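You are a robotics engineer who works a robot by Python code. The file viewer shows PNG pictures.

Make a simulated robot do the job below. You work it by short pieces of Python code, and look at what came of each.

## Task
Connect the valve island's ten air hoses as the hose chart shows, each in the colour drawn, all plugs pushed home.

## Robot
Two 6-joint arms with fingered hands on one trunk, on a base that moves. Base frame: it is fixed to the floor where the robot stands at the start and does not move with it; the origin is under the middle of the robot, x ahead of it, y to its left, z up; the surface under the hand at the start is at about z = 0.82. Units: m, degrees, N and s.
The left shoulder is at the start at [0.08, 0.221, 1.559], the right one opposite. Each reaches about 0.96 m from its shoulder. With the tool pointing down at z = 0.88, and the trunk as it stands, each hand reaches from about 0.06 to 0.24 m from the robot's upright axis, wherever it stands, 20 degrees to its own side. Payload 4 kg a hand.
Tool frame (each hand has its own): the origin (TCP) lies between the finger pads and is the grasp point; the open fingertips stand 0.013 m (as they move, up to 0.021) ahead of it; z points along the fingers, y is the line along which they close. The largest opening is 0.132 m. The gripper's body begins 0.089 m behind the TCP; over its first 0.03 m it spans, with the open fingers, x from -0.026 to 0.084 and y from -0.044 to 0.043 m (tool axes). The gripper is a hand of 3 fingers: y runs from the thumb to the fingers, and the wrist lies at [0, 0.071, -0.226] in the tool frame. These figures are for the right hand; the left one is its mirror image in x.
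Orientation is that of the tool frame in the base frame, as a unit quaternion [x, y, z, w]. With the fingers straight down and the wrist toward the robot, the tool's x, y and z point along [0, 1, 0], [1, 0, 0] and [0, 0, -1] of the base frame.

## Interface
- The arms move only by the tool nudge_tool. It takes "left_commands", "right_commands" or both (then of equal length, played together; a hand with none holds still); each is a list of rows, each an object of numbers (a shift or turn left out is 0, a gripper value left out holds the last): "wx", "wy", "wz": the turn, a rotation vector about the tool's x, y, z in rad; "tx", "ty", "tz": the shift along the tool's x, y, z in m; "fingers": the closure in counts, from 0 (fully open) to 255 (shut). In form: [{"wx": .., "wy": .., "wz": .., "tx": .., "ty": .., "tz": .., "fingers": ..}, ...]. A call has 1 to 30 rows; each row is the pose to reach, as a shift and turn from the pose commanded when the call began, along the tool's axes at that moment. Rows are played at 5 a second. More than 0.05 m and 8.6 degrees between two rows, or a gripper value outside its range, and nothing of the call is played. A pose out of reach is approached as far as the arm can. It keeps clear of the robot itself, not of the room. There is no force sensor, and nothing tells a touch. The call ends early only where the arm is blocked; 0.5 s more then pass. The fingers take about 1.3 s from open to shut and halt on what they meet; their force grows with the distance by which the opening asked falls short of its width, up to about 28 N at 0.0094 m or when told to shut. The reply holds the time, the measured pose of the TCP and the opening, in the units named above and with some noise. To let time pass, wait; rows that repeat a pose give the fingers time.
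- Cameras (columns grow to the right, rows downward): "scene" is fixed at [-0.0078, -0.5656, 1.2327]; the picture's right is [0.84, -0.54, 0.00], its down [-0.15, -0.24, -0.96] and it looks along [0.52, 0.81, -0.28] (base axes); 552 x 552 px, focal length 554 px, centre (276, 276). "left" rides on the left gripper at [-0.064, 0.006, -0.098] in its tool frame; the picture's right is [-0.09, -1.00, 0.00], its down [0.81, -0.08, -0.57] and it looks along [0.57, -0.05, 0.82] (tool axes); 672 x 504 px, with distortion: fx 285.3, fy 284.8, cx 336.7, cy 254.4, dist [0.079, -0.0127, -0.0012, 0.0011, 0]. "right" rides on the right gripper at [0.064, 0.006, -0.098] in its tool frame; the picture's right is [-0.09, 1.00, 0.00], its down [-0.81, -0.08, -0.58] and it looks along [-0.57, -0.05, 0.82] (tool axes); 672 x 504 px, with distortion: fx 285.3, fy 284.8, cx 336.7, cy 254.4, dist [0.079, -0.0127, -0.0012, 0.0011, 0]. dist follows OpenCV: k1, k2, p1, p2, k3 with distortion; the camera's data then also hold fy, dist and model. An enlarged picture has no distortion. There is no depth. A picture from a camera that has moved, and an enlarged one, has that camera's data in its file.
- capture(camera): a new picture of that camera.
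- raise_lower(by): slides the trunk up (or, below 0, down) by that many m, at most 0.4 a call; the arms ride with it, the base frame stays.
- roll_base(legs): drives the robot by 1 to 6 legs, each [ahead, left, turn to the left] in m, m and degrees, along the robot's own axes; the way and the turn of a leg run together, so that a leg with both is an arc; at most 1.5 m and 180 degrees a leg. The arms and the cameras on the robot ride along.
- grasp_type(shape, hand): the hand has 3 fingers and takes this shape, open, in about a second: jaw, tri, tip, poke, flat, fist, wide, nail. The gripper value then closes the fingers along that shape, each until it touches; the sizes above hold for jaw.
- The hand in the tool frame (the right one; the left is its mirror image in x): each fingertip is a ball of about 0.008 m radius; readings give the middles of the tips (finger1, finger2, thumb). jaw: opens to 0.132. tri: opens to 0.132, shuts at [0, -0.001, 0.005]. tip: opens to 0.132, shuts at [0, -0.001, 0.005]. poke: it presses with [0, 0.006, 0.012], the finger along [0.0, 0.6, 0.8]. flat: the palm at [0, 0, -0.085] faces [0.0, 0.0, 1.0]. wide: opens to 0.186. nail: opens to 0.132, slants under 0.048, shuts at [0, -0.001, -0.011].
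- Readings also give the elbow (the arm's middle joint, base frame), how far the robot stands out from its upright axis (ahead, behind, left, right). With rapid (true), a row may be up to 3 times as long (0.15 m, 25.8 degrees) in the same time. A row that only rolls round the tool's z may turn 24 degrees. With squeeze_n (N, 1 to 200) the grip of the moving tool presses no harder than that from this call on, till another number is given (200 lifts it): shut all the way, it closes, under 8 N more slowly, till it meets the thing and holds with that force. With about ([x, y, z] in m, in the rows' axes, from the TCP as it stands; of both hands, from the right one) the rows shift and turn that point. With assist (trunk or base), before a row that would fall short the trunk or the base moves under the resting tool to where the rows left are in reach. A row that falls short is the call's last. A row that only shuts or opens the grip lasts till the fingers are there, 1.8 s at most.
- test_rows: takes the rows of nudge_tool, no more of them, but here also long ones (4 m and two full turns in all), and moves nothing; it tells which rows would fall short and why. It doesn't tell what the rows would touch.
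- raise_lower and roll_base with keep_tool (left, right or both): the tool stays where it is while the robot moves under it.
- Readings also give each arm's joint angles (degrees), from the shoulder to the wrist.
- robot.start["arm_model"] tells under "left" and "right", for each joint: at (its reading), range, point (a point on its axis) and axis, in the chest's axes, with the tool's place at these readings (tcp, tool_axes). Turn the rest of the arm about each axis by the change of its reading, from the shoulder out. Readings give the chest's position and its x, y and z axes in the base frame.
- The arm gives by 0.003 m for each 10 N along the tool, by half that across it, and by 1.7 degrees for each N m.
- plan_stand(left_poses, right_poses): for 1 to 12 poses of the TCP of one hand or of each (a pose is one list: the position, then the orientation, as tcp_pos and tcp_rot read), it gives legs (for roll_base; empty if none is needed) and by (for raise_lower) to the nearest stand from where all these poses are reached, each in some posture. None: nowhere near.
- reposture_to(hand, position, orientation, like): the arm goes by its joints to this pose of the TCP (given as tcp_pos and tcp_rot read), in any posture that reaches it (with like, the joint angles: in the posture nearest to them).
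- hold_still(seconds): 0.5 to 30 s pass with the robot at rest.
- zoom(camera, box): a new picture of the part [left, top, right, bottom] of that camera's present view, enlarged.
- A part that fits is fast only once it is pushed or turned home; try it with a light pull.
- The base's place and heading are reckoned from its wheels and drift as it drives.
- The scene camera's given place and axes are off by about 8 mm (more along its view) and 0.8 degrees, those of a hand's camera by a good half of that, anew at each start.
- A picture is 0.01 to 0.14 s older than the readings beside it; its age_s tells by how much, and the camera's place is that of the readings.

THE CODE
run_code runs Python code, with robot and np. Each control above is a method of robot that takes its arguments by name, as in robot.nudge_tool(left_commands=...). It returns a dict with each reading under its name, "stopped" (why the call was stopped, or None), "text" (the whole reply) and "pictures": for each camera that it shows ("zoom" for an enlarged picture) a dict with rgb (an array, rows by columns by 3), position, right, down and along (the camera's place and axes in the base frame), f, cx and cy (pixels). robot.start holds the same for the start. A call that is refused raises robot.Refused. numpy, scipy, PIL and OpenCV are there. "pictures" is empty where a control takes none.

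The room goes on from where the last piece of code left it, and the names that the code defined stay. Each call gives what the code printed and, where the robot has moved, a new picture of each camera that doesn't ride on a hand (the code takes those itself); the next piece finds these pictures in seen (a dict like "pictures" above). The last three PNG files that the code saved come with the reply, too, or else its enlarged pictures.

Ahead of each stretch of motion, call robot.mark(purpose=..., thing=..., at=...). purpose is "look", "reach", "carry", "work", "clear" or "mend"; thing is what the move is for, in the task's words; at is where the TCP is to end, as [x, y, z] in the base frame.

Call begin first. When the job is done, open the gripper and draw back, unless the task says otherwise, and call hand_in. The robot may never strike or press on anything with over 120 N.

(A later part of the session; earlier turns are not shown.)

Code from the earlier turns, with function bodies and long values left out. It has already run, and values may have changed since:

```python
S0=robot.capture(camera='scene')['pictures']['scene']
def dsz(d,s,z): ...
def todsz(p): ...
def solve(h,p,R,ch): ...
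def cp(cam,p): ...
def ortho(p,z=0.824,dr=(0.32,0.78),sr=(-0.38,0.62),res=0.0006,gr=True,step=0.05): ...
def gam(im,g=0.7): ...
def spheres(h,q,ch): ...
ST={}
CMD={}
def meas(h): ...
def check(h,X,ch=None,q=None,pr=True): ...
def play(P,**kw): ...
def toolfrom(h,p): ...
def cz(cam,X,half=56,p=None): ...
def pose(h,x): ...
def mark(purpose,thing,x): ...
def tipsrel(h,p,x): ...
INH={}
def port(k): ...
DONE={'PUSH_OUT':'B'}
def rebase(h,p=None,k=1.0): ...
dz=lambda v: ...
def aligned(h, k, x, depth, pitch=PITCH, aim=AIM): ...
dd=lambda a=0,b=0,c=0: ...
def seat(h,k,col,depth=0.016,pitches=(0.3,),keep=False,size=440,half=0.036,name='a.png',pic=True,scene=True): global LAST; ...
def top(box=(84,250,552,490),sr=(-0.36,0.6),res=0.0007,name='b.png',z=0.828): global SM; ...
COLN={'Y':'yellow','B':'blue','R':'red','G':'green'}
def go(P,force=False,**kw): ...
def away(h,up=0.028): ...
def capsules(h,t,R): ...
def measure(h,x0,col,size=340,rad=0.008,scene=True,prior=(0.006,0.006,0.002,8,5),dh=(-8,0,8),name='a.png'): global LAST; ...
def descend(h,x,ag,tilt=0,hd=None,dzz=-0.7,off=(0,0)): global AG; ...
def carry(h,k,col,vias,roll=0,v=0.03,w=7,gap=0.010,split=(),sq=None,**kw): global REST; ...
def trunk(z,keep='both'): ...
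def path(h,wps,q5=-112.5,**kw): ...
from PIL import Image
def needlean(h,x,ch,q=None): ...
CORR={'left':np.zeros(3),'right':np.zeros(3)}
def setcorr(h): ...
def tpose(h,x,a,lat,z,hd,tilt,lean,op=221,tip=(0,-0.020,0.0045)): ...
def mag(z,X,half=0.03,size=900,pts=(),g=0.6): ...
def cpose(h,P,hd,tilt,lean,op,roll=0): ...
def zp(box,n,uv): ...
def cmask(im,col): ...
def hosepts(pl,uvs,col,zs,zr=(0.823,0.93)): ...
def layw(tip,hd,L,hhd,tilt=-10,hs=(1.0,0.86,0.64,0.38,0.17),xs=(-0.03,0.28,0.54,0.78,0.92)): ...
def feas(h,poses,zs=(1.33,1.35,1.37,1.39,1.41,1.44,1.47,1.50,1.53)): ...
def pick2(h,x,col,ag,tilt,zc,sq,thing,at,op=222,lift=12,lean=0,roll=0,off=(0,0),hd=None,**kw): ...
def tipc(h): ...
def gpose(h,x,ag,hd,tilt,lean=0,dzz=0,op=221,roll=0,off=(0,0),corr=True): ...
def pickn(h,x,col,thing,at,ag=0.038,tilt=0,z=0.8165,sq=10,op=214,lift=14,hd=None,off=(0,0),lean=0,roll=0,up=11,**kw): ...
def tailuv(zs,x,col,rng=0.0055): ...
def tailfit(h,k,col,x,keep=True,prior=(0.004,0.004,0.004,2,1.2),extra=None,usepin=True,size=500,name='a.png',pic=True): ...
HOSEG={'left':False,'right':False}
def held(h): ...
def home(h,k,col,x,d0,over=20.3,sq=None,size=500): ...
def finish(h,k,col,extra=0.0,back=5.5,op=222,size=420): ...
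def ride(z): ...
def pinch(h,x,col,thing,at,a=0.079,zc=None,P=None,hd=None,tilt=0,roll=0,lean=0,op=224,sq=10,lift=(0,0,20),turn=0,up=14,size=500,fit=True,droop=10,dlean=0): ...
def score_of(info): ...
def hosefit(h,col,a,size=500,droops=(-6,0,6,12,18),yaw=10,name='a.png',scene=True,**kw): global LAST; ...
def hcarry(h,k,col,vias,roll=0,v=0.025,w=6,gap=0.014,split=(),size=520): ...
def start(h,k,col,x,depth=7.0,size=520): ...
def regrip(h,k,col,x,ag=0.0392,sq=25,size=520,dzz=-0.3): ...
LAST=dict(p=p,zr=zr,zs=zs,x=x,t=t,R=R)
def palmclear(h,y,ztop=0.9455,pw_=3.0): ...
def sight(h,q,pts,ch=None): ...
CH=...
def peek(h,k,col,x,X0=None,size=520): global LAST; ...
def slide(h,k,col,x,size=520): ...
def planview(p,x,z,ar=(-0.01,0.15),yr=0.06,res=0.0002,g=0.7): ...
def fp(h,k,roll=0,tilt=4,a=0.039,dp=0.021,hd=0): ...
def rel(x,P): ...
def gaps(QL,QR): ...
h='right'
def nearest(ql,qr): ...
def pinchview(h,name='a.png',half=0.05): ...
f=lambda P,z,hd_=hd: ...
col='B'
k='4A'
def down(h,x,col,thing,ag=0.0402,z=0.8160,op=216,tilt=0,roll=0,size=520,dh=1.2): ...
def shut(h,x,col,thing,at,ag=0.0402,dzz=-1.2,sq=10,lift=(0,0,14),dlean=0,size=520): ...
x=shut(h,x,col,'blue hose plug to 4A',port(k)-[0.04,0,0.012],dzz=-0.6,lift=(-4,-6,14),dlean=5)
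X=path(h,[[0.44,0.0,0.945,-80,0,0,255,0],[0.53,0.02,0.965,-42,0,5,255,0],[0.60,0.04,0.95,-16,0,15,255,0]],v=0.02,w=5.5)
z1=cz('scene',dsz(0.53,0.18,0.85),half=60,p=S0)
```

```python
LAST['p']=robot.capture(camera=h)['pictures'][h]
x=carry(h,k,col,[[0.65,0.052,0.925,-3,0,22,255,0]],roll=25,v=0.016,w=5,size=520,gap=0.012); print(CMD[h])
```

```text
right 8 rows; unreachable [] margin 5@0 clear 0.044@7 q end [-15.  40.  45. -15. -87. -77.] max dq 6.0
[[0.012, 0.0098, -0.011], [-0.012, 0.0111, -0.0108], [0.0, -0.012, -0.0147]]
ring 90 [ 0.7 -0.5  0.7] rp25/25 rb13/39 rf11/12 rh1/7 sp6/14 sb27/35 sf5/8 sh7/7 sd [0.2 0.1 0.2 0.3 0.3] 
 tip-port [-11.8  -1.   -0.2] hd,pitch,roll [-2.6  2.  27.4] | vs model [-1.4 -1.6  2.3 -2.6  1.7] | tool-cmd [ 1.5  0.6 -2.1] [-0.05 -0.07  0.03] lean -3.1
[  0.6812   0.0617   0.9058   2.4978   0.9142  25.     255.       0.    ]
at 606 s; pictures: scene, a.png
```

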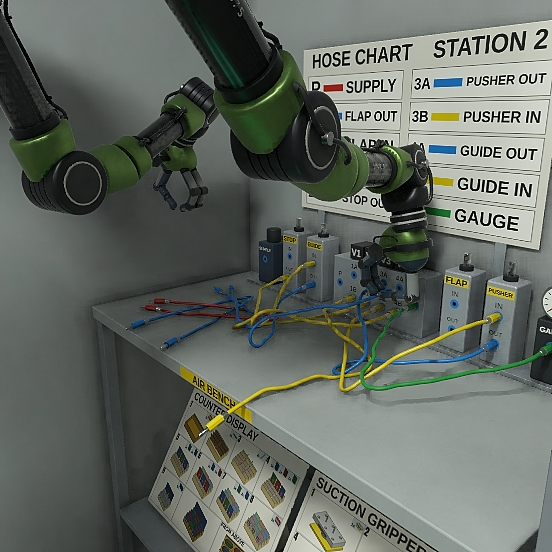

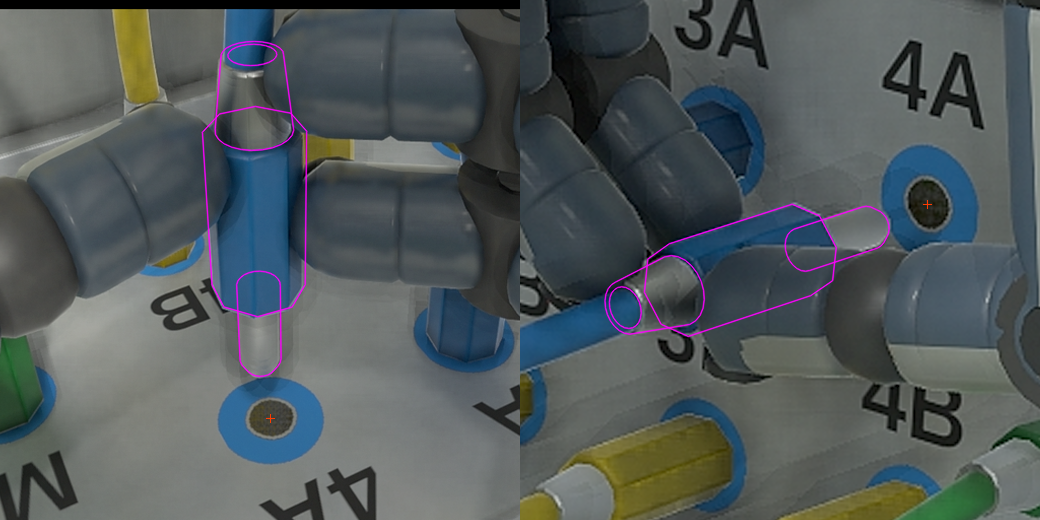

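```python
def halfway(h,k,col,x,to=10.0,pitch=0.9,size=520):
    y=aligned(h,k,x,0,pitch=pitch,aim=np.zeros(3)); mark('work',COLN[col]+' hose plug into '+k.replace('PUSH','PUSHER').replace('SUP','SUPPLY').replace('_',' '),y+dd(16)); print(y.round(3))
    g=(x[0]-port(k)[0])*1000; go({h:np.array([y+dd(v) for v in [v for v in (-11,-6,-2,1.5,4.5,7.5) if v>g+2.5]+[to]])}); print(ST[h+'_fingertips'])
    return seat(h,k,col,(to-1.5)/1000,pitches=(2,0.3),size=size,half=0.04,keep=True)
def firm(h,k,col,x,over=21):
    CORR[h]=CMD[h][:3]-todsz(LAST['t'])-[0.0007,0,0]
    o=CMD[h].copy(); o[6]=232; play({h:np.array([o])})
    x=regrip(h,k,col,x,ag=0.0398,dzz=-0.8); d0=x[0]-port(k)[0]; assert d0>0.004
    return ram(h,k,col,x,over)
def ram(h,k,col,x,over=21):
    d0=x[0]-port(k)[0]; y=aligned(h,k,x,d0,pitch=-0.1,aim=np.zeros(3)); mark('work',COLN[col]+' hose plug into '+k.replace('PUSH','PUSHER').replace('SUP','SUPPLY').replace('_',' '),y+dd(16-d0*1000))
    X=np.array([y+dd(v) for v in np.linspace(0,over-d0*1000,int((over-d0*1000)/2.8)+2)]); go({h:X}); print(ST[h+'_fingertips'])
    return seat(h,k,col,0.016,pitches=(0.3,-1.5),size=500,keep=True)
x=halfway(h,k,col,x)
```

```text
[  0.693   0.061   0.907   5.13   -0.178  25.    255.      0.   ]
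right 6 rows; unreachable [] margin 18@5 clear 0.017@5 q end [-14.  49.  28. -15. -80. -78.] max dq 2.0
[[0.012, 0.0098, -0.011], [-0.012, 0.0111, -0.0108], [0.0, -0.012, -0.0147]]
ring 68 [-1.1  0.4 -0.9] rb17/39 rf12/12 rh6/7 sb20/32 sf7/8 sh9/9 sd [0.2 0.3 0.2 0.4 0.4] 
 DEPTH 8.2 [ 0.2 -0.4] hd,pitch [ 1.5 -0.1] | tool-cmd [-0.2  0.  -1.5] [ 0.13 -0.21 -0.18] lean -2.7
at 608 s; pictures: scene, a.png
```

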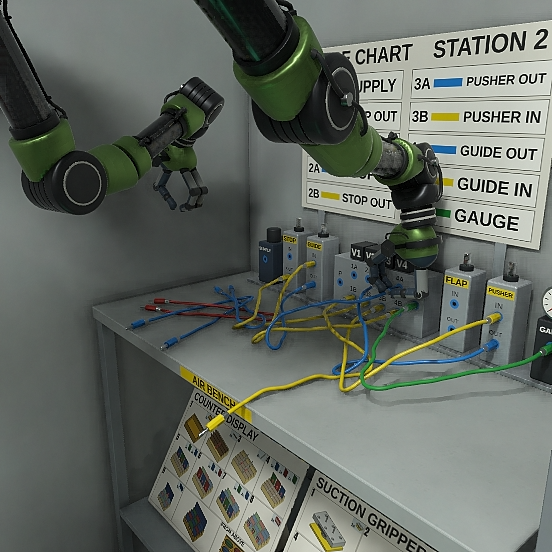

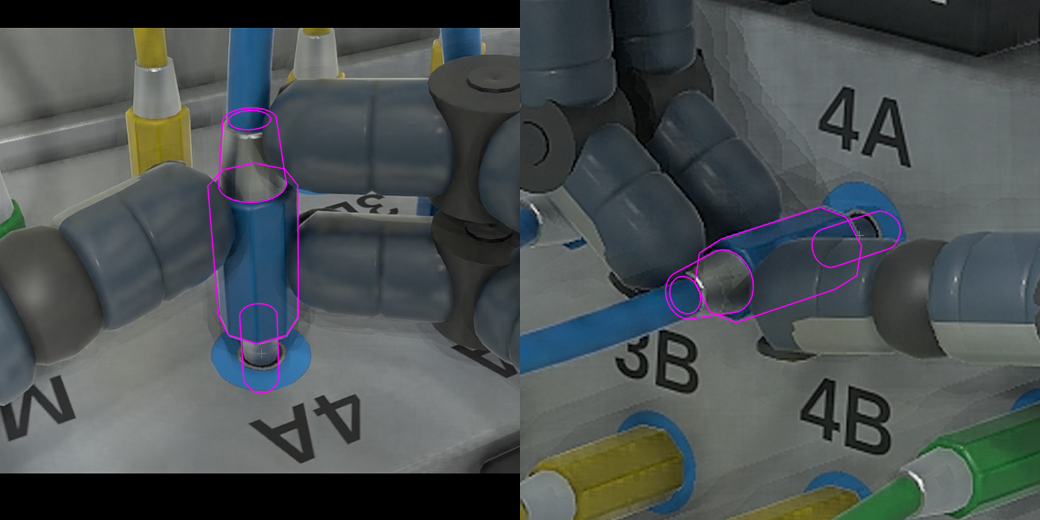

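```python
x=firm(h,k,col,x)
```

```text
right 2 rows; unreachable [] margin 31@0 clear 0.036@0 q end [-15.  42.  41. -16. -83. -76.] max dq 0.0
adj [-1.1  1.5 -1.7] [-2.4  4. ] [[0.0126, 0.0095, -0.0105], [-0.0117, 0.0109, -0.0105], [0.0003, -0.0104, -0.0128]]
ring 65 [-0.1  0.3  0. ] rb14/43 rf7/12 rh4/7 sb28/35 sf6/7 sh3/8 sd [0.3 0.3 0.2 0.5 0.4] 
 DEPTH 8.4 [-0.2 -0.2] hd,pitch [-2.1  1.4] | tool-cmd [-1.2 -0.  -1. ] [-0.04 -0.01 -0.22] lean -3.0
[-41.6  -3.4 -10.4] [-0.996 -0.093  0.005]
right 6 rows; unreachable [] margin 19@5 clear 0.017@5 q end [-14.  49.  29. -16. -78. -77.] max dq 2.0
[[0.0125, 0.0116, -0.0109], [-0.0117, 0.0109, -0.0105], [0.0003, -0.0104, -0.0128]]
ring 60 [-1.6  0.1 -1.5] rb11/15 sb14/19 sd [0.7 0.4 0.4 0.8 0.8] 
 DEPTH 14.7 [0.3 0. ] hd,pitch [2.2 0.6] | tool-cmd [-3.8 -0.4  0.8] [-0.24 -0.14  0.09] lean -0.5
at 613 s; pictures: scene, a.png
```

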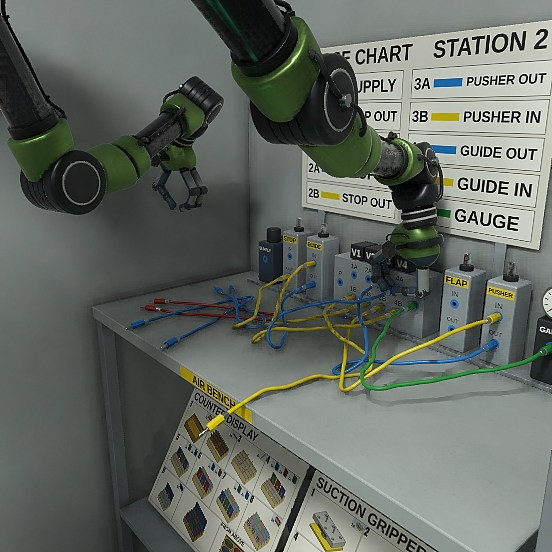

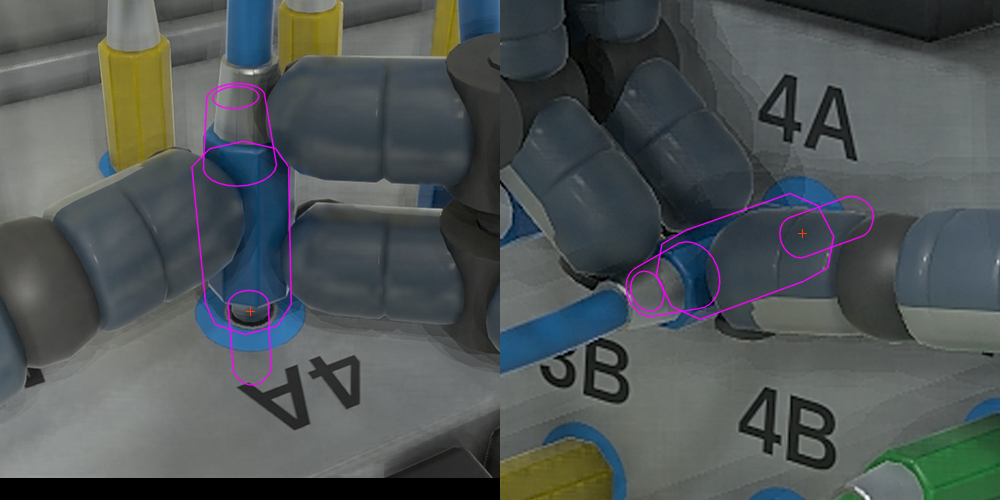

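```python
def reopen(h,k,col,back=11,dp=0.010):
    c=CMD[h].copy(); y=c+dd(-4,0,0); y2=c+dd(-back,0,-0.8); y[6]=235; y2[6]=225
    mark('mend',COLN[col]+' hose plug',y2); go({h:np.array([y,y2])}); print(ST[h+'_fingertips'])
    x=seat(h,k,col,dp,pitches=(3,0.5),size=520,half=0.04,keep=True); CORR[h]=CMD[h][:3]-todsz(LAST['t'])
    print('tips',tipsrel(h,dict(LAST['p'],position=LAST['p']['position']+LAST['t']-toolfrom(h,LAST['p'])[0]),x).round(1).tolist()); return x
x=reopen(h,k,col); print(CMD[h])
```

```text
right 2 rows; unreachable [] margin 18@0 clear 0.021@0 q end [-14.  45.  34. -15. -80. -78.] max dq 5.0
[[0.0127, 0.016, -0.0104], [-0.0129, 0.0158, -0.0099], [-0.0001, -0.0147, -0.0131]]
ring 64 [-1.3  1.9 -0.5] rb38/68 rf19/20 rh10/10 sb34/43 sf13/16 sh10/10 sd [0.2 0.2 0.2 0.3 0.3] 
 DEPTH 10.8 [-0.5 -0.2] hd,pitch [-2.3  1.6] | tool-cmd [-0.6  0.2 -1.3] [-0.38 -0.07 -0.02] lean -2.9
tips [[56.3, 11.5, 6.6], [30.9, 14.5, 6.4], [40.1, -15.7, -3.8]]
[  0.7027   0.0611   0.9055   4.7613   2.4085  25.     225.       0.    ]
at 614 s; pictures: scene, a.png
```

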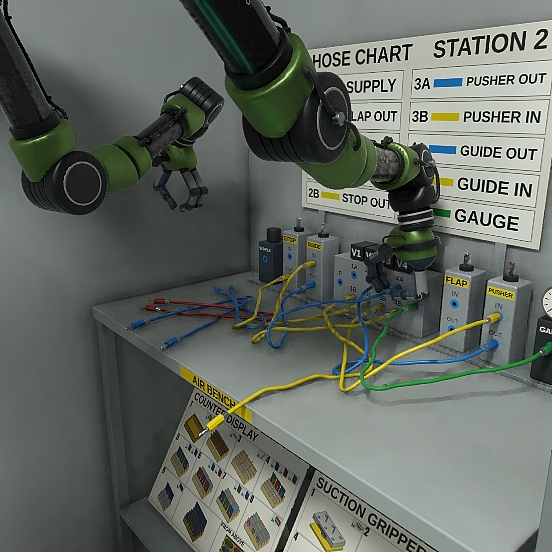

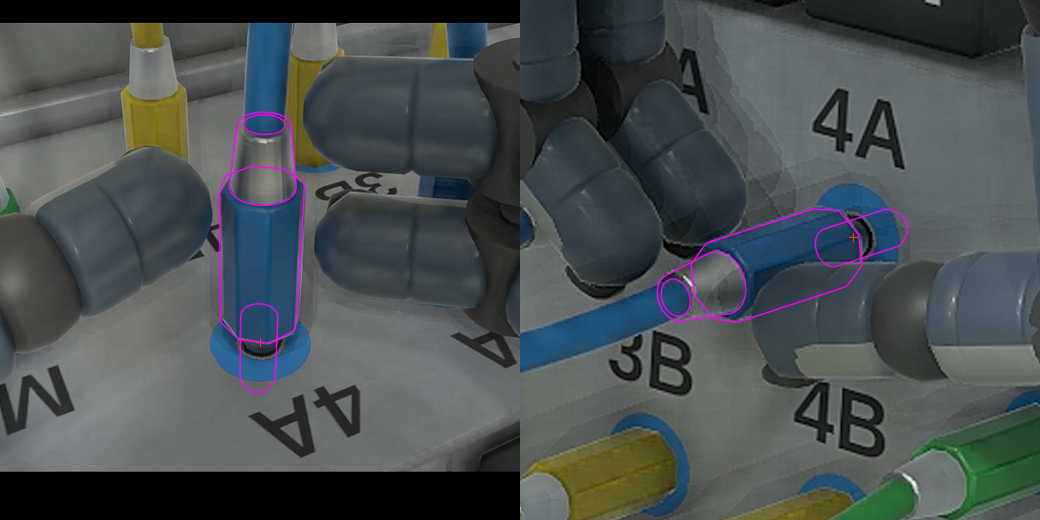

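```python
def square(h,k,col,x,ag=0.0398,dzz=-0.5,size=520):
    dp=x[0]-port(k)[0]; xs=np.r_[port(k)+[dp,0,-0.0002],0,0]; G=gpose(h,xs,ag,3.0 if h=='right' else -2.0,4.0,0,dzz,op=226,roll=CMD[h][5]); G2=G.copy(); G2[6]=255; e=G-CMD[h]
    go({h:np.array([G,G2])},squeeze_n=27); print('adj',(e[:3]*1000).round(1),e[3:5].round(1),ST[h+'_fingertips'])
    x=seat(h,k,col,dp,pitches=(1.5,-1),size=size,half=0.04,keep=True); print((INH[h][0]*1000).round(1),INH[h][1].round(3)); return x
x=square(h,k,col,x)
```

```text
right 2 rows; unreachable [] margin 30@0 clear 0.033@0 q end [-14.  42.  40. -16. -82. -76.] max dq 0.0
adj [ 2.5  2.  -0.2] [-1.8  1.6] [[0.0121, 0.0112, -0.0111], [-0.012, 0.0108, -0.0116], [-0.0006, -0.0107, -0.0129]]
ring 63 [-0.3  0.3 -0.2] rb23/41 rf8/13 rh8/9 sb14/27 sf8/10 sh6/10 sd [0.2 0.2 0.2 0.4 0.4] 
 DEPTH 10.1 [-0.2 -0.3] hd,pitch [-1.2  0. ] | tool-cmd [-1.6 -0.4 -1.3] [ 0.05 -0.28 -0.03] lean -3.0
[-40.   -3.8 -10.8] [-0.995 -0.094  0.027]
at 615 s; pictures: scene, a.png
```

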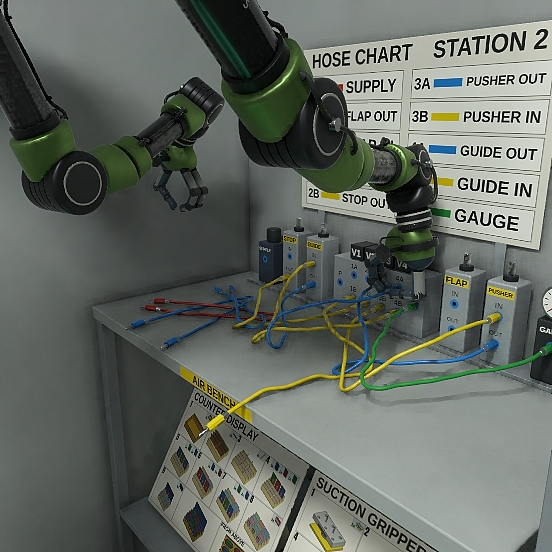

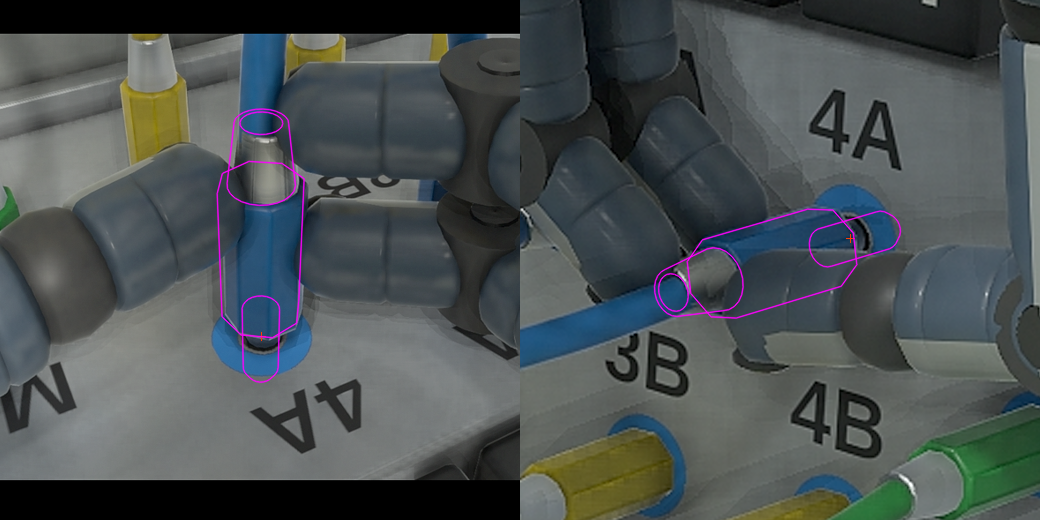

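```python
c=CMD[h].copy(); y=c+dd(0,-1.1,0); y[3]+=0.6; mark('work','blue hose plug into 4A',y+dd(6))
go({h:np.array([y+dd(v) for v in (0.3,2.2,4.2,6.0)])}); print(ST[h+'_fingertips'])
x=seat(h,k,col,0.0125,pitches=(1,-1),size=520,half=0.04,keep=True); print((INH[h][0]*1000).round(1))
```

```text
right 4 rows; unreachable [] margin 26@3 clear 0.026@3 q end [-14.  44.  36. -16. -80. -76.] max dq 1.0
[[0.0121, 0.0112, -0.0111], [-0.012, 0.0108, -0.0116], [-0.0006, -0.0107, -0.0129]]
ring 63 [-1.3  0.5 -1.3] rb21/41 rf8/14 rh8/8 sb16/26 sf7/12 sh7/10 sd [0.2 0.2 0.2 0.4 0.3] 
 DEPTH 11.6 [-0.3 -0.4] hd,pitch [-0.3  0.5] | tool-cmd [-5.3 -0.1 -2.3] [-0.13 -0.2  -0.38] lean -1.3
[-39.3  -3.  -11.4]
at 616 s; pictures: scene, a.png
```

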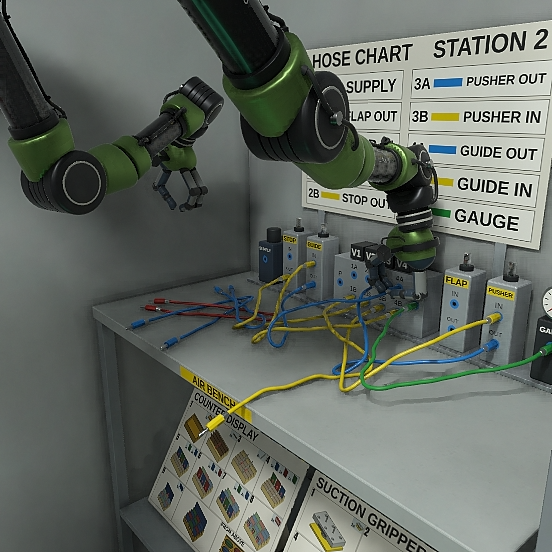

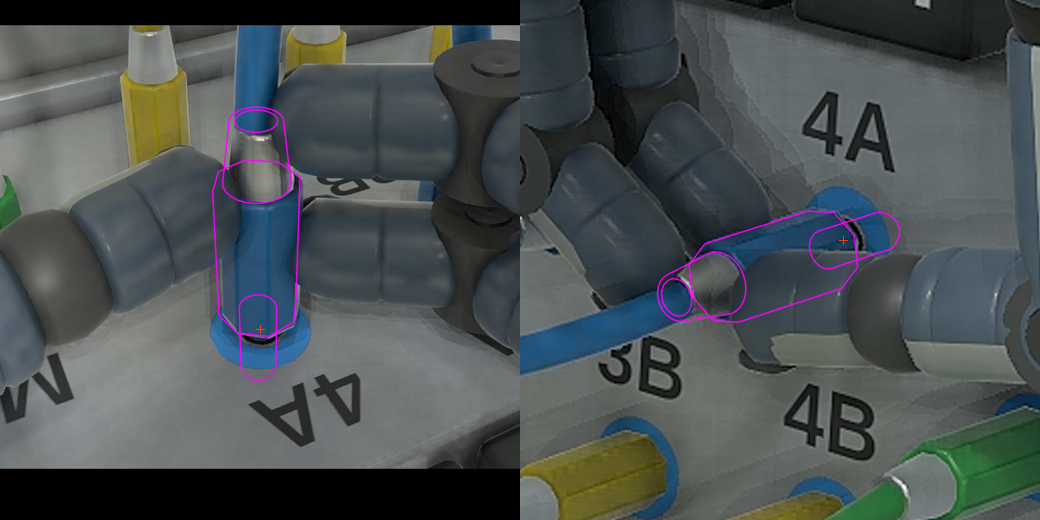

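```python
c=CMD[h].copy()
go({h:np.array([c+dd(0.8,-0.3,0.7),c+dd(1.8,-0.3,1.0)])},squeeze_n=30); print(ST[h+'_fingertips'])
x=seat(h,k,col,0.0135,pitches=(1,-1),size=520,half=0.04,keep=True); print((INH[h][0]*1000).round(1))
```

```text
right 2 rows; unreachable [] margin 22@1 clear 0.024@1 q end [-14.  46.  32. -16. -78. -76.] max dq 1.0
[[0.0121, 0.0112, -0.0111], [-0.012, 0.0108, -0.0116], [-0.0006, -0.0107, -0.0129]]
ring 62 [-0.9  0.5 -0.8] rb9/22 rf9/14 rh8/8 sb6/8 sf8/12 sh7/10 sd [0.3 0.4 0.4 0.5 0.6] 
 DEPTH 16.0 [0.1 0.1] hd,pitch [0.1 0.7] | tool-cmd [-3.3 -0.1 -2.6] [-0.05 -0.14 -0.38] lean -2.1
[-39.8  -2.6 -10.9]
at 617 s; pictures: scene, a.png
```

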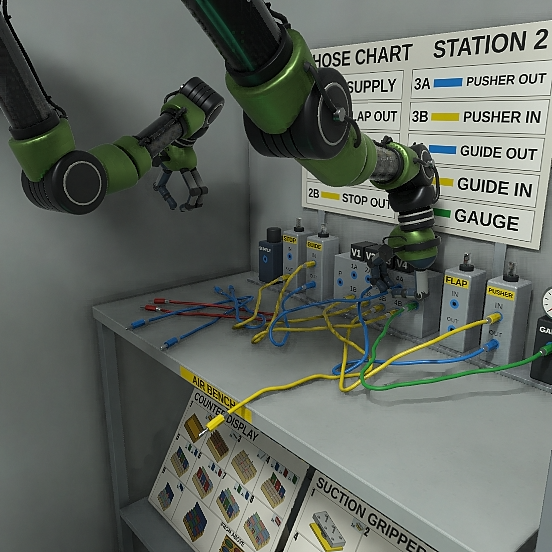

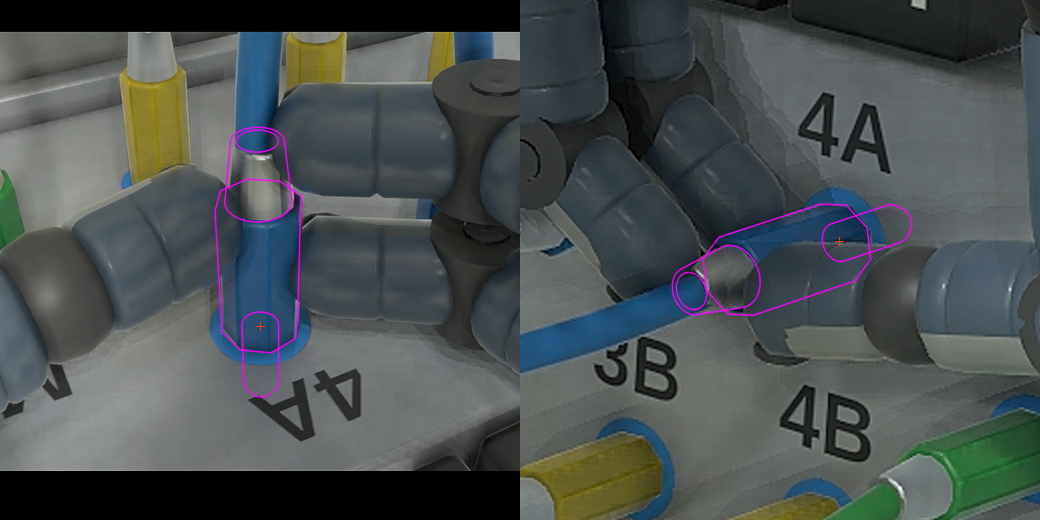

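```python
x=finish(h,k,col,extra=1.3,back=5.3,size=420)
top(sr=(-0.36,0.6),name='b.png')
z1=cz('scene',dsz(0.53,0.38,0.835),half=62,p=S0); Image.fromarray(gam(z1['rgb'],0.62)).resize((1104,1104),Image.BICUBIC).save('c.png'); print(DONE)
```

```text
ring 62 [-1.  -1.4 -1.8] rb4/16 rf7/13 rh8/9 sb5/8 sf8/9 sh7/10 sd [0.3 0.4 0.4 0.6 0.6] 
 DEPTH 16.1 [0.1 0. ] hd,pitch [0.3 0.2] | tool-cmd [ 0.4  0.  -2.3] [-0.17  0.05 -0.31] lean -3.3
after pull 16.1
ring 62 [-1.1 -0.3 -1.4] rb25/48 rf20/21 rh9/10 sb18/26 sf21/24 sh9/10 sd [0.2 0.3 0.3 0.5 0.5] 
 DEPTH 16.2 [-0.2 -0.4] hd,pitch [-1.1 -0.5] | tool-cmd [ 0.3  0.  -1. ] [-0.1  -0.06 -0.41] lean -3.1
{'PUSH_OUT': 'B', 'PUSH_IN': 'Y', '3B': 'Y', '2B': 'Y', 'STOP_OUT': 'Y', 'GUIDE_OUT': 'B', '4B': 'Y', 'GUIDE_IN': 'Y', '3A': 'B', '1B': 'Y', 'M': 'G', 'GAUGE': 'G', '4A': 'B'}
at 619 s; pictures: scene, a.png, b.png, c.png
```

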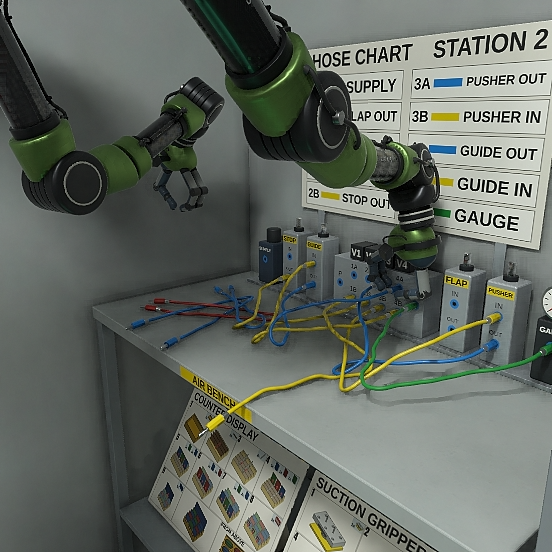

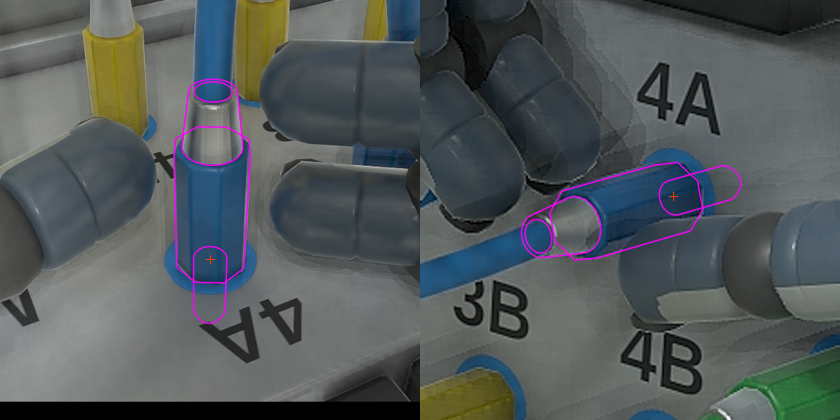

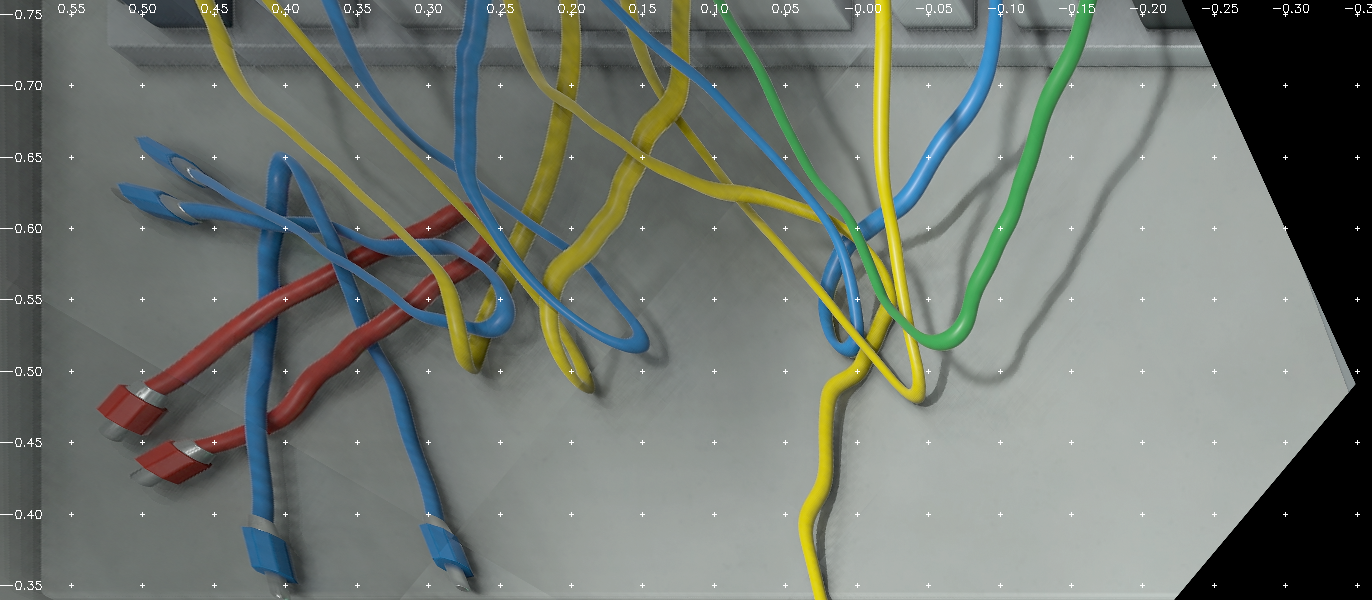

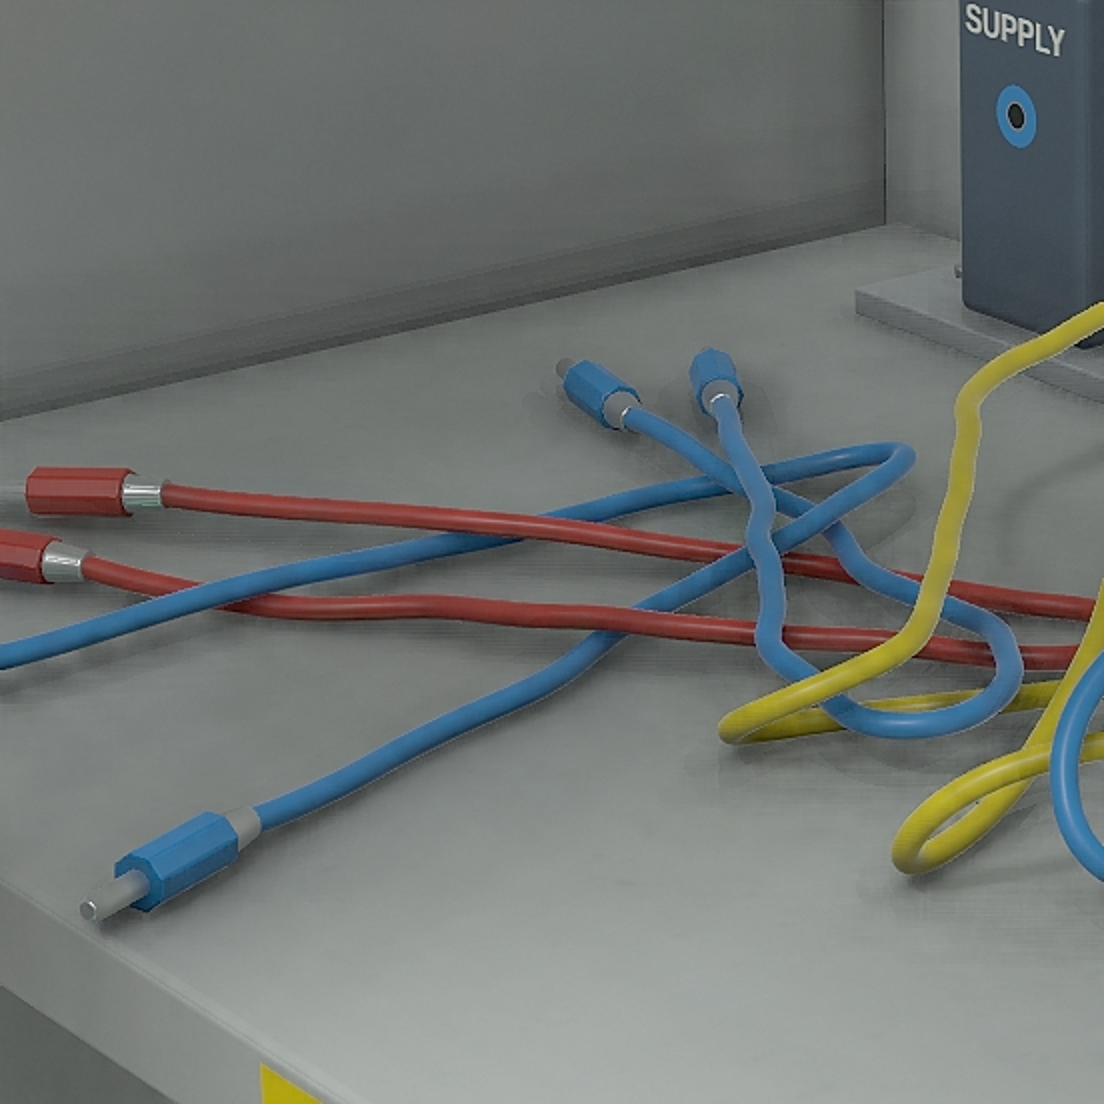

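```python
for hd in (90,105):
    print(hd); feas('left',[np.r_[0.64,0.39,0.825,hd,0,0,208,l] for l in (0,10,20)]+[np.r_[0.63,0.39,0.885,hd,0,0,208,25]],zs=(1.44,1.474,1.50))
y=np.r_[0.64,0.39,0.825,100,0,0,208,15]; q=solve('left',*pose('left',y),CH); print([(todsz(X_).round(3).tolist(),r) for X_,r in spheres('left',q,CH)][8:])
pts=[np.r_[0.64,0.39,0.84],np.r_[0.5,0.4,0.83],np.r_[0.42,0.2,0.83]]
a1=away('right',0.028); a1[0]-=0.008; a1[5]-=4; a1[1]+=0.003
for w in ([0.65,-0.04,1.03,-10],[0.66,-0.08,1.1,-10]):
    XR=path('right',[a1,np.r_[w,0,0,208,0]]); b,Q=check('right',XR); print(np.array(sight('right',Q[-1],pts)))
```

```text
90
1.44    --     |  43/ -109 |  60/ -106 |  79/ -114
1.474    --     |  29/  -99 |  51/  -99 |  73/ -108
1.5    --     |    --     |  42/  -93 |  68/ -104
105
1.44    --     |  43/ -109 |  59/ -106 |  79/ -114
1.474    --     |  28/  -99 |  51/  -99 |  73/ -109
1.5    --     |    --     |  42/  -93 |  68/ -104
[([0.458, 0.374, 1.134], 0.052), ([0.506, 0.381, 1.116], 0.052), ([0.553, 0.388, 1.098], 0.052), ([0.601, 0.395, 1.079], 0.052), ([0.649, 0.402, 1.061], 0.052), ([0.649, 0.402, 1.061], 0.062), ([0.62, 0.394, 0.998], 0.045), ([0.62, 0.393, 0.975], 0.04), ([0.627, 0.393, 0.941], 0.028), ([0.593, 0.387, 0.931], 0.028), ([0.628, 0.328, 0.934], 0.022)]
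right 6 rows; unreachable [] margin 2@5 clear 0.043@0 q end [ -17.   27.   85.  -43. -113.  -76.] max dq 14.0
[0.042 0.07  0.105]
right 8 rows; unreachable [] margin 2@7 clear 0.043@0 q end [ -13.   27.   97.  -46. -113.  -82.] max dq 13.0
[0.038 0.07  0.102]
at 619 s; pictures: none, as the robot has not moved
```

```python
XR=path('right',[a1,[0.65,-0.04,1.03,-10,0,0,208,0]])
yl=np.r_[0.63,0.385,0.89,98,0,0,208,24]; mark('reach','blue hose',yl)
XL=path('left',[[0.58,0.43,0.97,65,0,0,208,18],yl]); print(XL[:,7].round(0)); go({'left':XL,'right':XR})
h='left'; p=robot.capture(camera=h)['pictures'][h]; pl=cp(h,p); Image.fromarray(gam(p['rgb'],0.7)).save('a.png')
zs=cz('scene',dsz(0.62,0.39,0.845),half=46,p=S0); Image.fromarray(gam(zs['rgb'],0.6)).resize((1104,1104),Image.BICUBIC).save('b.png')
```

```text
[ 2.  7. 13. 18. 22. 26. 29. 31. 32. 31. 29. 26. 24. 24.]
left 14 rows; unreachable [] margin 2@10 clear 0.057@0 q end [   9.   21.   73.    3. -110.   -1.] max dq 9.0
right 6 rows; unreachable [] margin 2@5 clear 0.043@0 q end [ -17.   27.   85.  -43. -113.  -76.] max dq 14.0
at 622 s; pictures: scene, a.png, b.png
```

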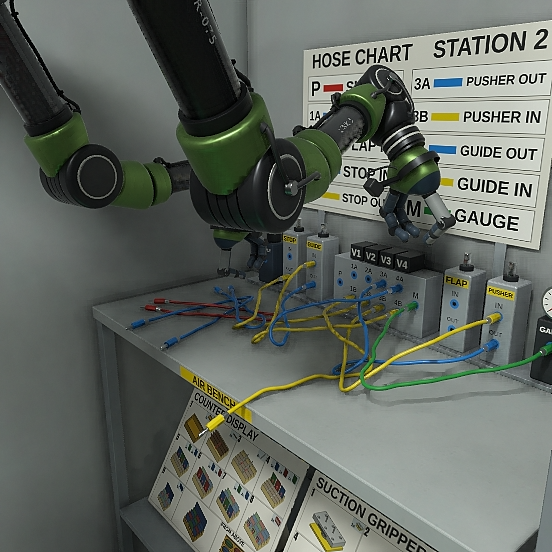

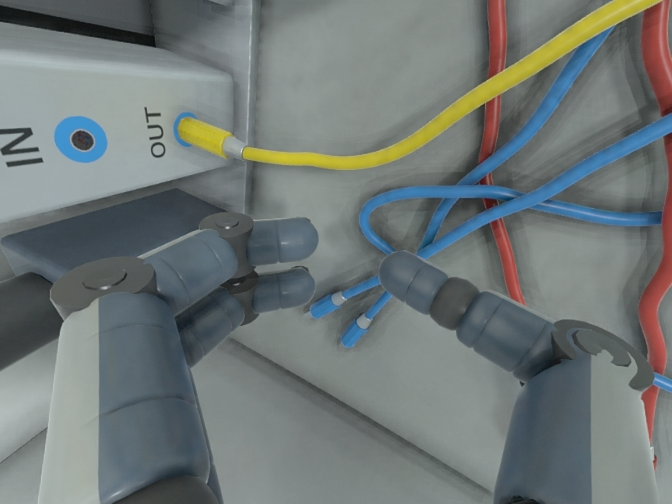

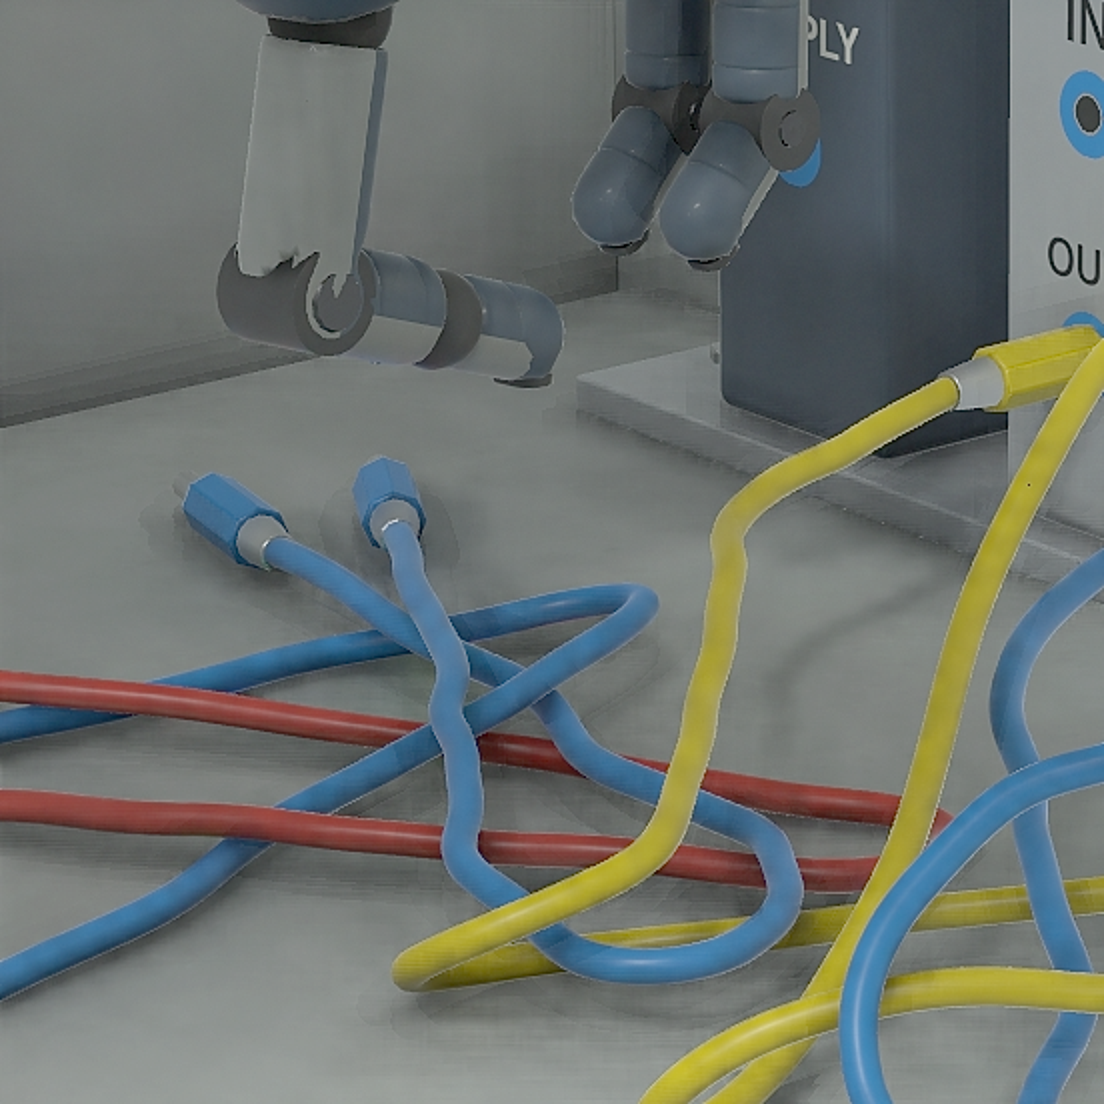

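```python
o=hosepts(pl,[(383,246),(370,233),(364,218),(372,203),(390,194),(420,191),(450,191),(440,215),(440,243),(480,222)],'B',zs,zr=(0.823,0.86))
o=hosepts(pl,[(280,158),(340,162),(400,150),(460,110)],'Y',zs,zr=(0.84,0.88))
t,R=toolfrom(h,p); print(((todsz(t)-CMD[h][:3])*1000).round(1),((todsz(meas(h)[0])-CMD[h][:3])*1000).round(1))
im=gam(ortho(pl,z=0.835,sr=(0.32,0.46),dr=(0.56,0.70),res=0.0002),0.7); Image.fromarray(im).save('a.png')
```

```text
(np.int64(383), np.int64(246)) [([0.6211, 0.4087, 0.827], 'dia 6.7')]
(np.int64(370), np.int64(234)) [([0.6312, 0.403, 0.8295], 'dia 6.6')]
(np.int64(364), np.int64(215)) [([0.6394, 0.3945, 0.8255], 'dia 6.7'), ([0.6381, 0.3914, 0.832], 'dia 6.4')]
(np.int64(372), np.int64(204)) [([0.6352, 0.3822, 0.834], 'dia 6.1')]
(np.int64(390), np.int64(196)) [([0.6265, 0.3724, 0.8385], 'dia 6.3')]
(np.int64(420), np.int64(191)) [([0.6131, 0.365, 0.837], 'dia 6.0'), ([0.6128, 0.3623, 0.8455], 'dia 5.7')]
(np.int64(450), np.int64(194)) [([0.5988, 0.364, 0.828], 'dia 10.2'), ([0.5991, 0.3621, 0.8345], 'dia 9.8'), ([0.5998, 0.3583, 0.848], 'dia 8.9')]
(np.int64(440), np.int64(214)) [([0.5985, 0.3773, 0.824], 'dia 6.9'), ([0.5988, 0.3751, 0.83], 'dia 6.6'), ([0.5995, 0.3704, 0.843], 'dia 6.1')]
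(np.int64(440), np.int64(244)) [([0.5921, 0.3887, 0.836], 'dia 6.4')]
(np.int64(480), np.int64(220)) [([0.5816, 0.3675, 0.84], 'dia 6.6'), ([0.5826, 0.3655, 0.846], 'dia 6.3')]
(np.int64(280), np.int64(158)) [([0.6802, 0.3655, 0.864], 'dia 6.6')]
(np.int64(340), np.int64(162)) [([0.6504, 0.3575, 0.862], 'dia 6.3')]
(np.int64(401), np.int64(149)) [([0.6281, 0.3469, 0.8475], 'dia 6.4'), ([0.6279, 0.3467, 0.8485], 'dia 6.4'), ([0.6272, 0.3456, 0.8535], 'dia 6.2'), ([0.6265, 0.3447, 0.858], 'dia 6.0')]
(np.int64(460), np.int64(108)) [([0.6111, 0.3254, 0.8565], 'dia 6.2'), ([0.6111, 0.3253, 0.858], 'dia 6.2'), ([0.6109, 0.3251, 0.862], 'dia 6.0'), ([0.6108, 0.3249, 0.866], 'dia 5.8')]
[-0.3 -1.9 -0.2] [ 0.3 -2.2 -0.2]
at 622 s; pictures: a.png
```

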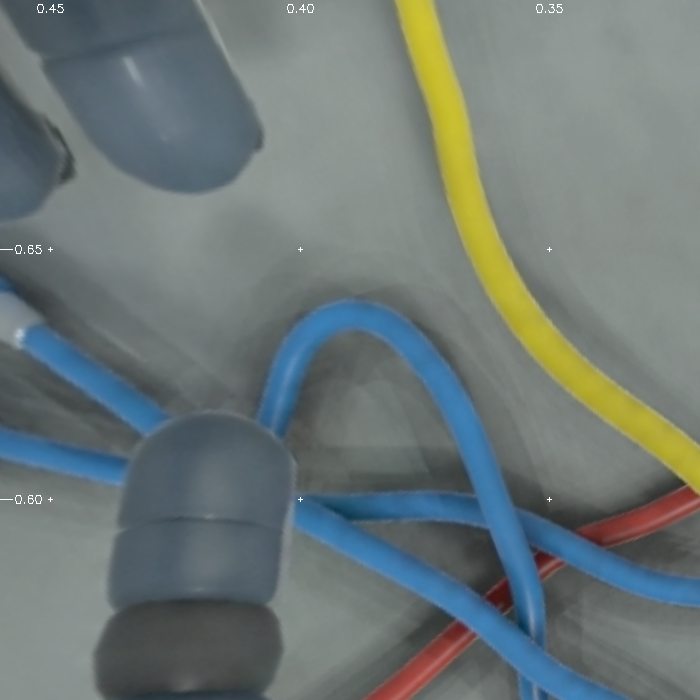

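```python
CORR[h]=CMD[h][:3]-0.5*(todsz(t)+todsz(meas(h)[0]))
P=np.array([0.6365,0.390,0.8335]); G=gpose(h,np.r_[P,100,0],0,100,-9,13,0,op=219); U=G+dz(18); U[7]=16; U[6]=214
X=path(h,[U,G],v=0.016,w=6,auto=False); G2=G.copy(); G2[6]=255
mark('reach','blue hose',G); go({h:np.vstack([X,G2])},squeeze_n=10); HOSEG[h]=True; print(ST[h+'_fingertips'],((todsz(meas(h)[0])-G[:3])*1000).round(1))
mark('carry','blue hose',[0.43,0.10,0.83]); E=G2+dd(3,1,32); E[7]=24; E[4]=-4
go({h:path(h,[E],v=0.012,w=4,auto=False)}); print(ST[h+'_fingertips']); pinchview(h)
```

```text
left 7 rows; unreachable [] margin 5@0 clear 0.071@5 q end [ 12.  38.  33.   8. -99.  -8.] max dq 9.0
[[-0.0119, 0.005, -0.009], [0.012, 0.008, -0.0092], [-0.0002, -0.0085, -0.0099]] [ 1.1 -0.3 -0.3]
left 5 rows; unreachable [] margin 12@3 clear 0.076@0 q end [  11.   25.   61.    7. -103.   -4.] max dq 9.0
[[-0.0118, 0.0044, -0.0096], [0.0122, 0.0058, -0.0106], [0.0004, -0.007, -0.0115]]
at 627 s; pictures: scene, a.png, b.png
```

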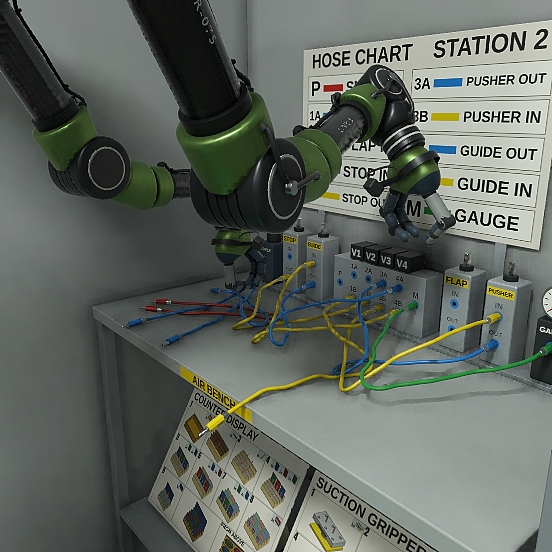

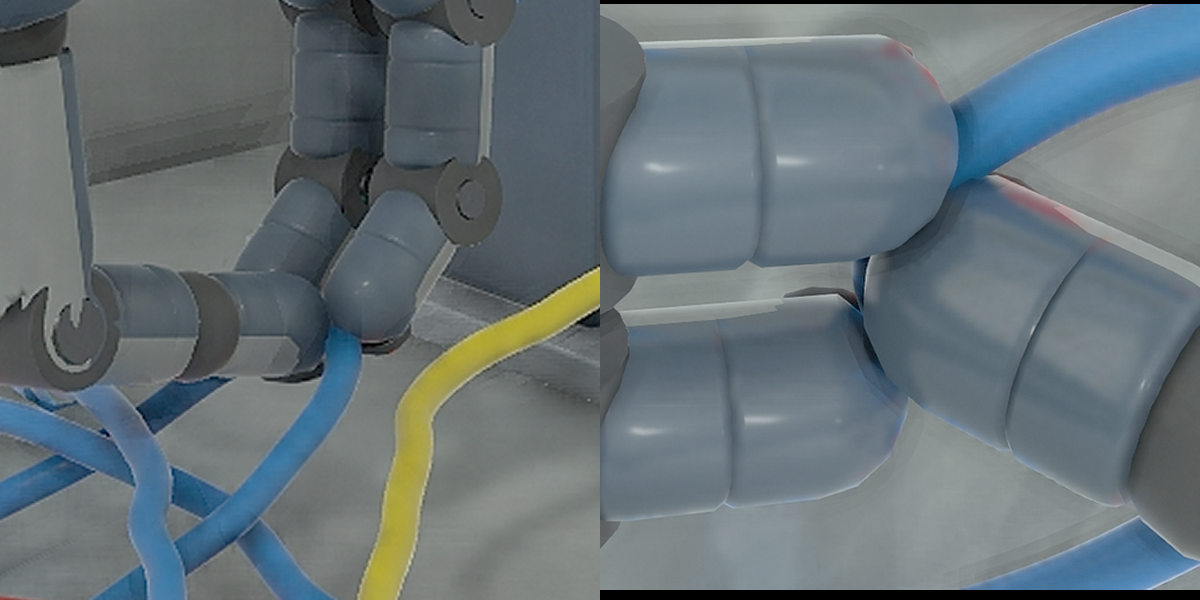

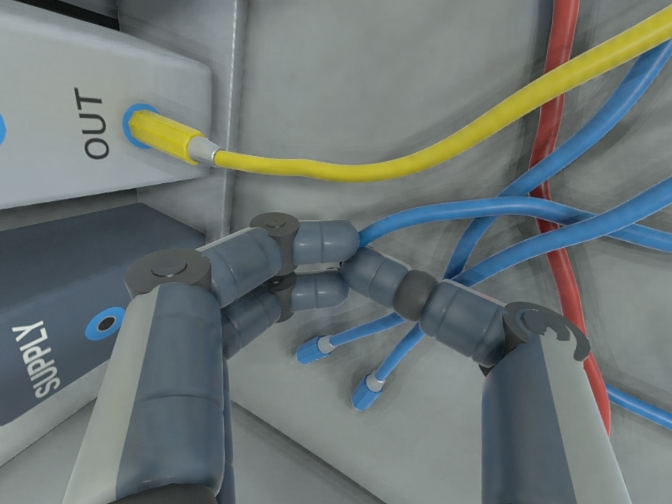

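```python
X=path(h,[[0.645,0.392,0.93,98,-2,0,255,40],[0.645,0.39,1.03,95,0,0,255,55]],v=0.018,w=5); print(X[:,7].round(0)); go({h:X}); print(ST[h+'_fingertips'])
z1=cz('scene',dsz(0.56,0.38,0.90),half=80,p=S0); Image.fromarray(gam(z1['rgb'],0.62)).resize((1104,1104),Image.BICUBIC).save('b.png')
Image.fromarray(gam(robot.capture(camera=h)['pictures'][h]['rgb'],0.7)).save('a.png')
```

```text
[26. 30. 33. 37. 40. 43. 46. 48. 51. 53. 54. 55.]
left 12 rows; unreachable [] margin 12@1 clear 0.107@0 q end [  11.    8.  107.    6. -101.   -5.] max dq 7.0
[[-0.0118, 0.0044, -0.0096], [0.0122, 0.0058, -0.0106], [-0.0006, -0.0061, -0.011]]
at 630 s; pictures: scene, b.png, a.png
```

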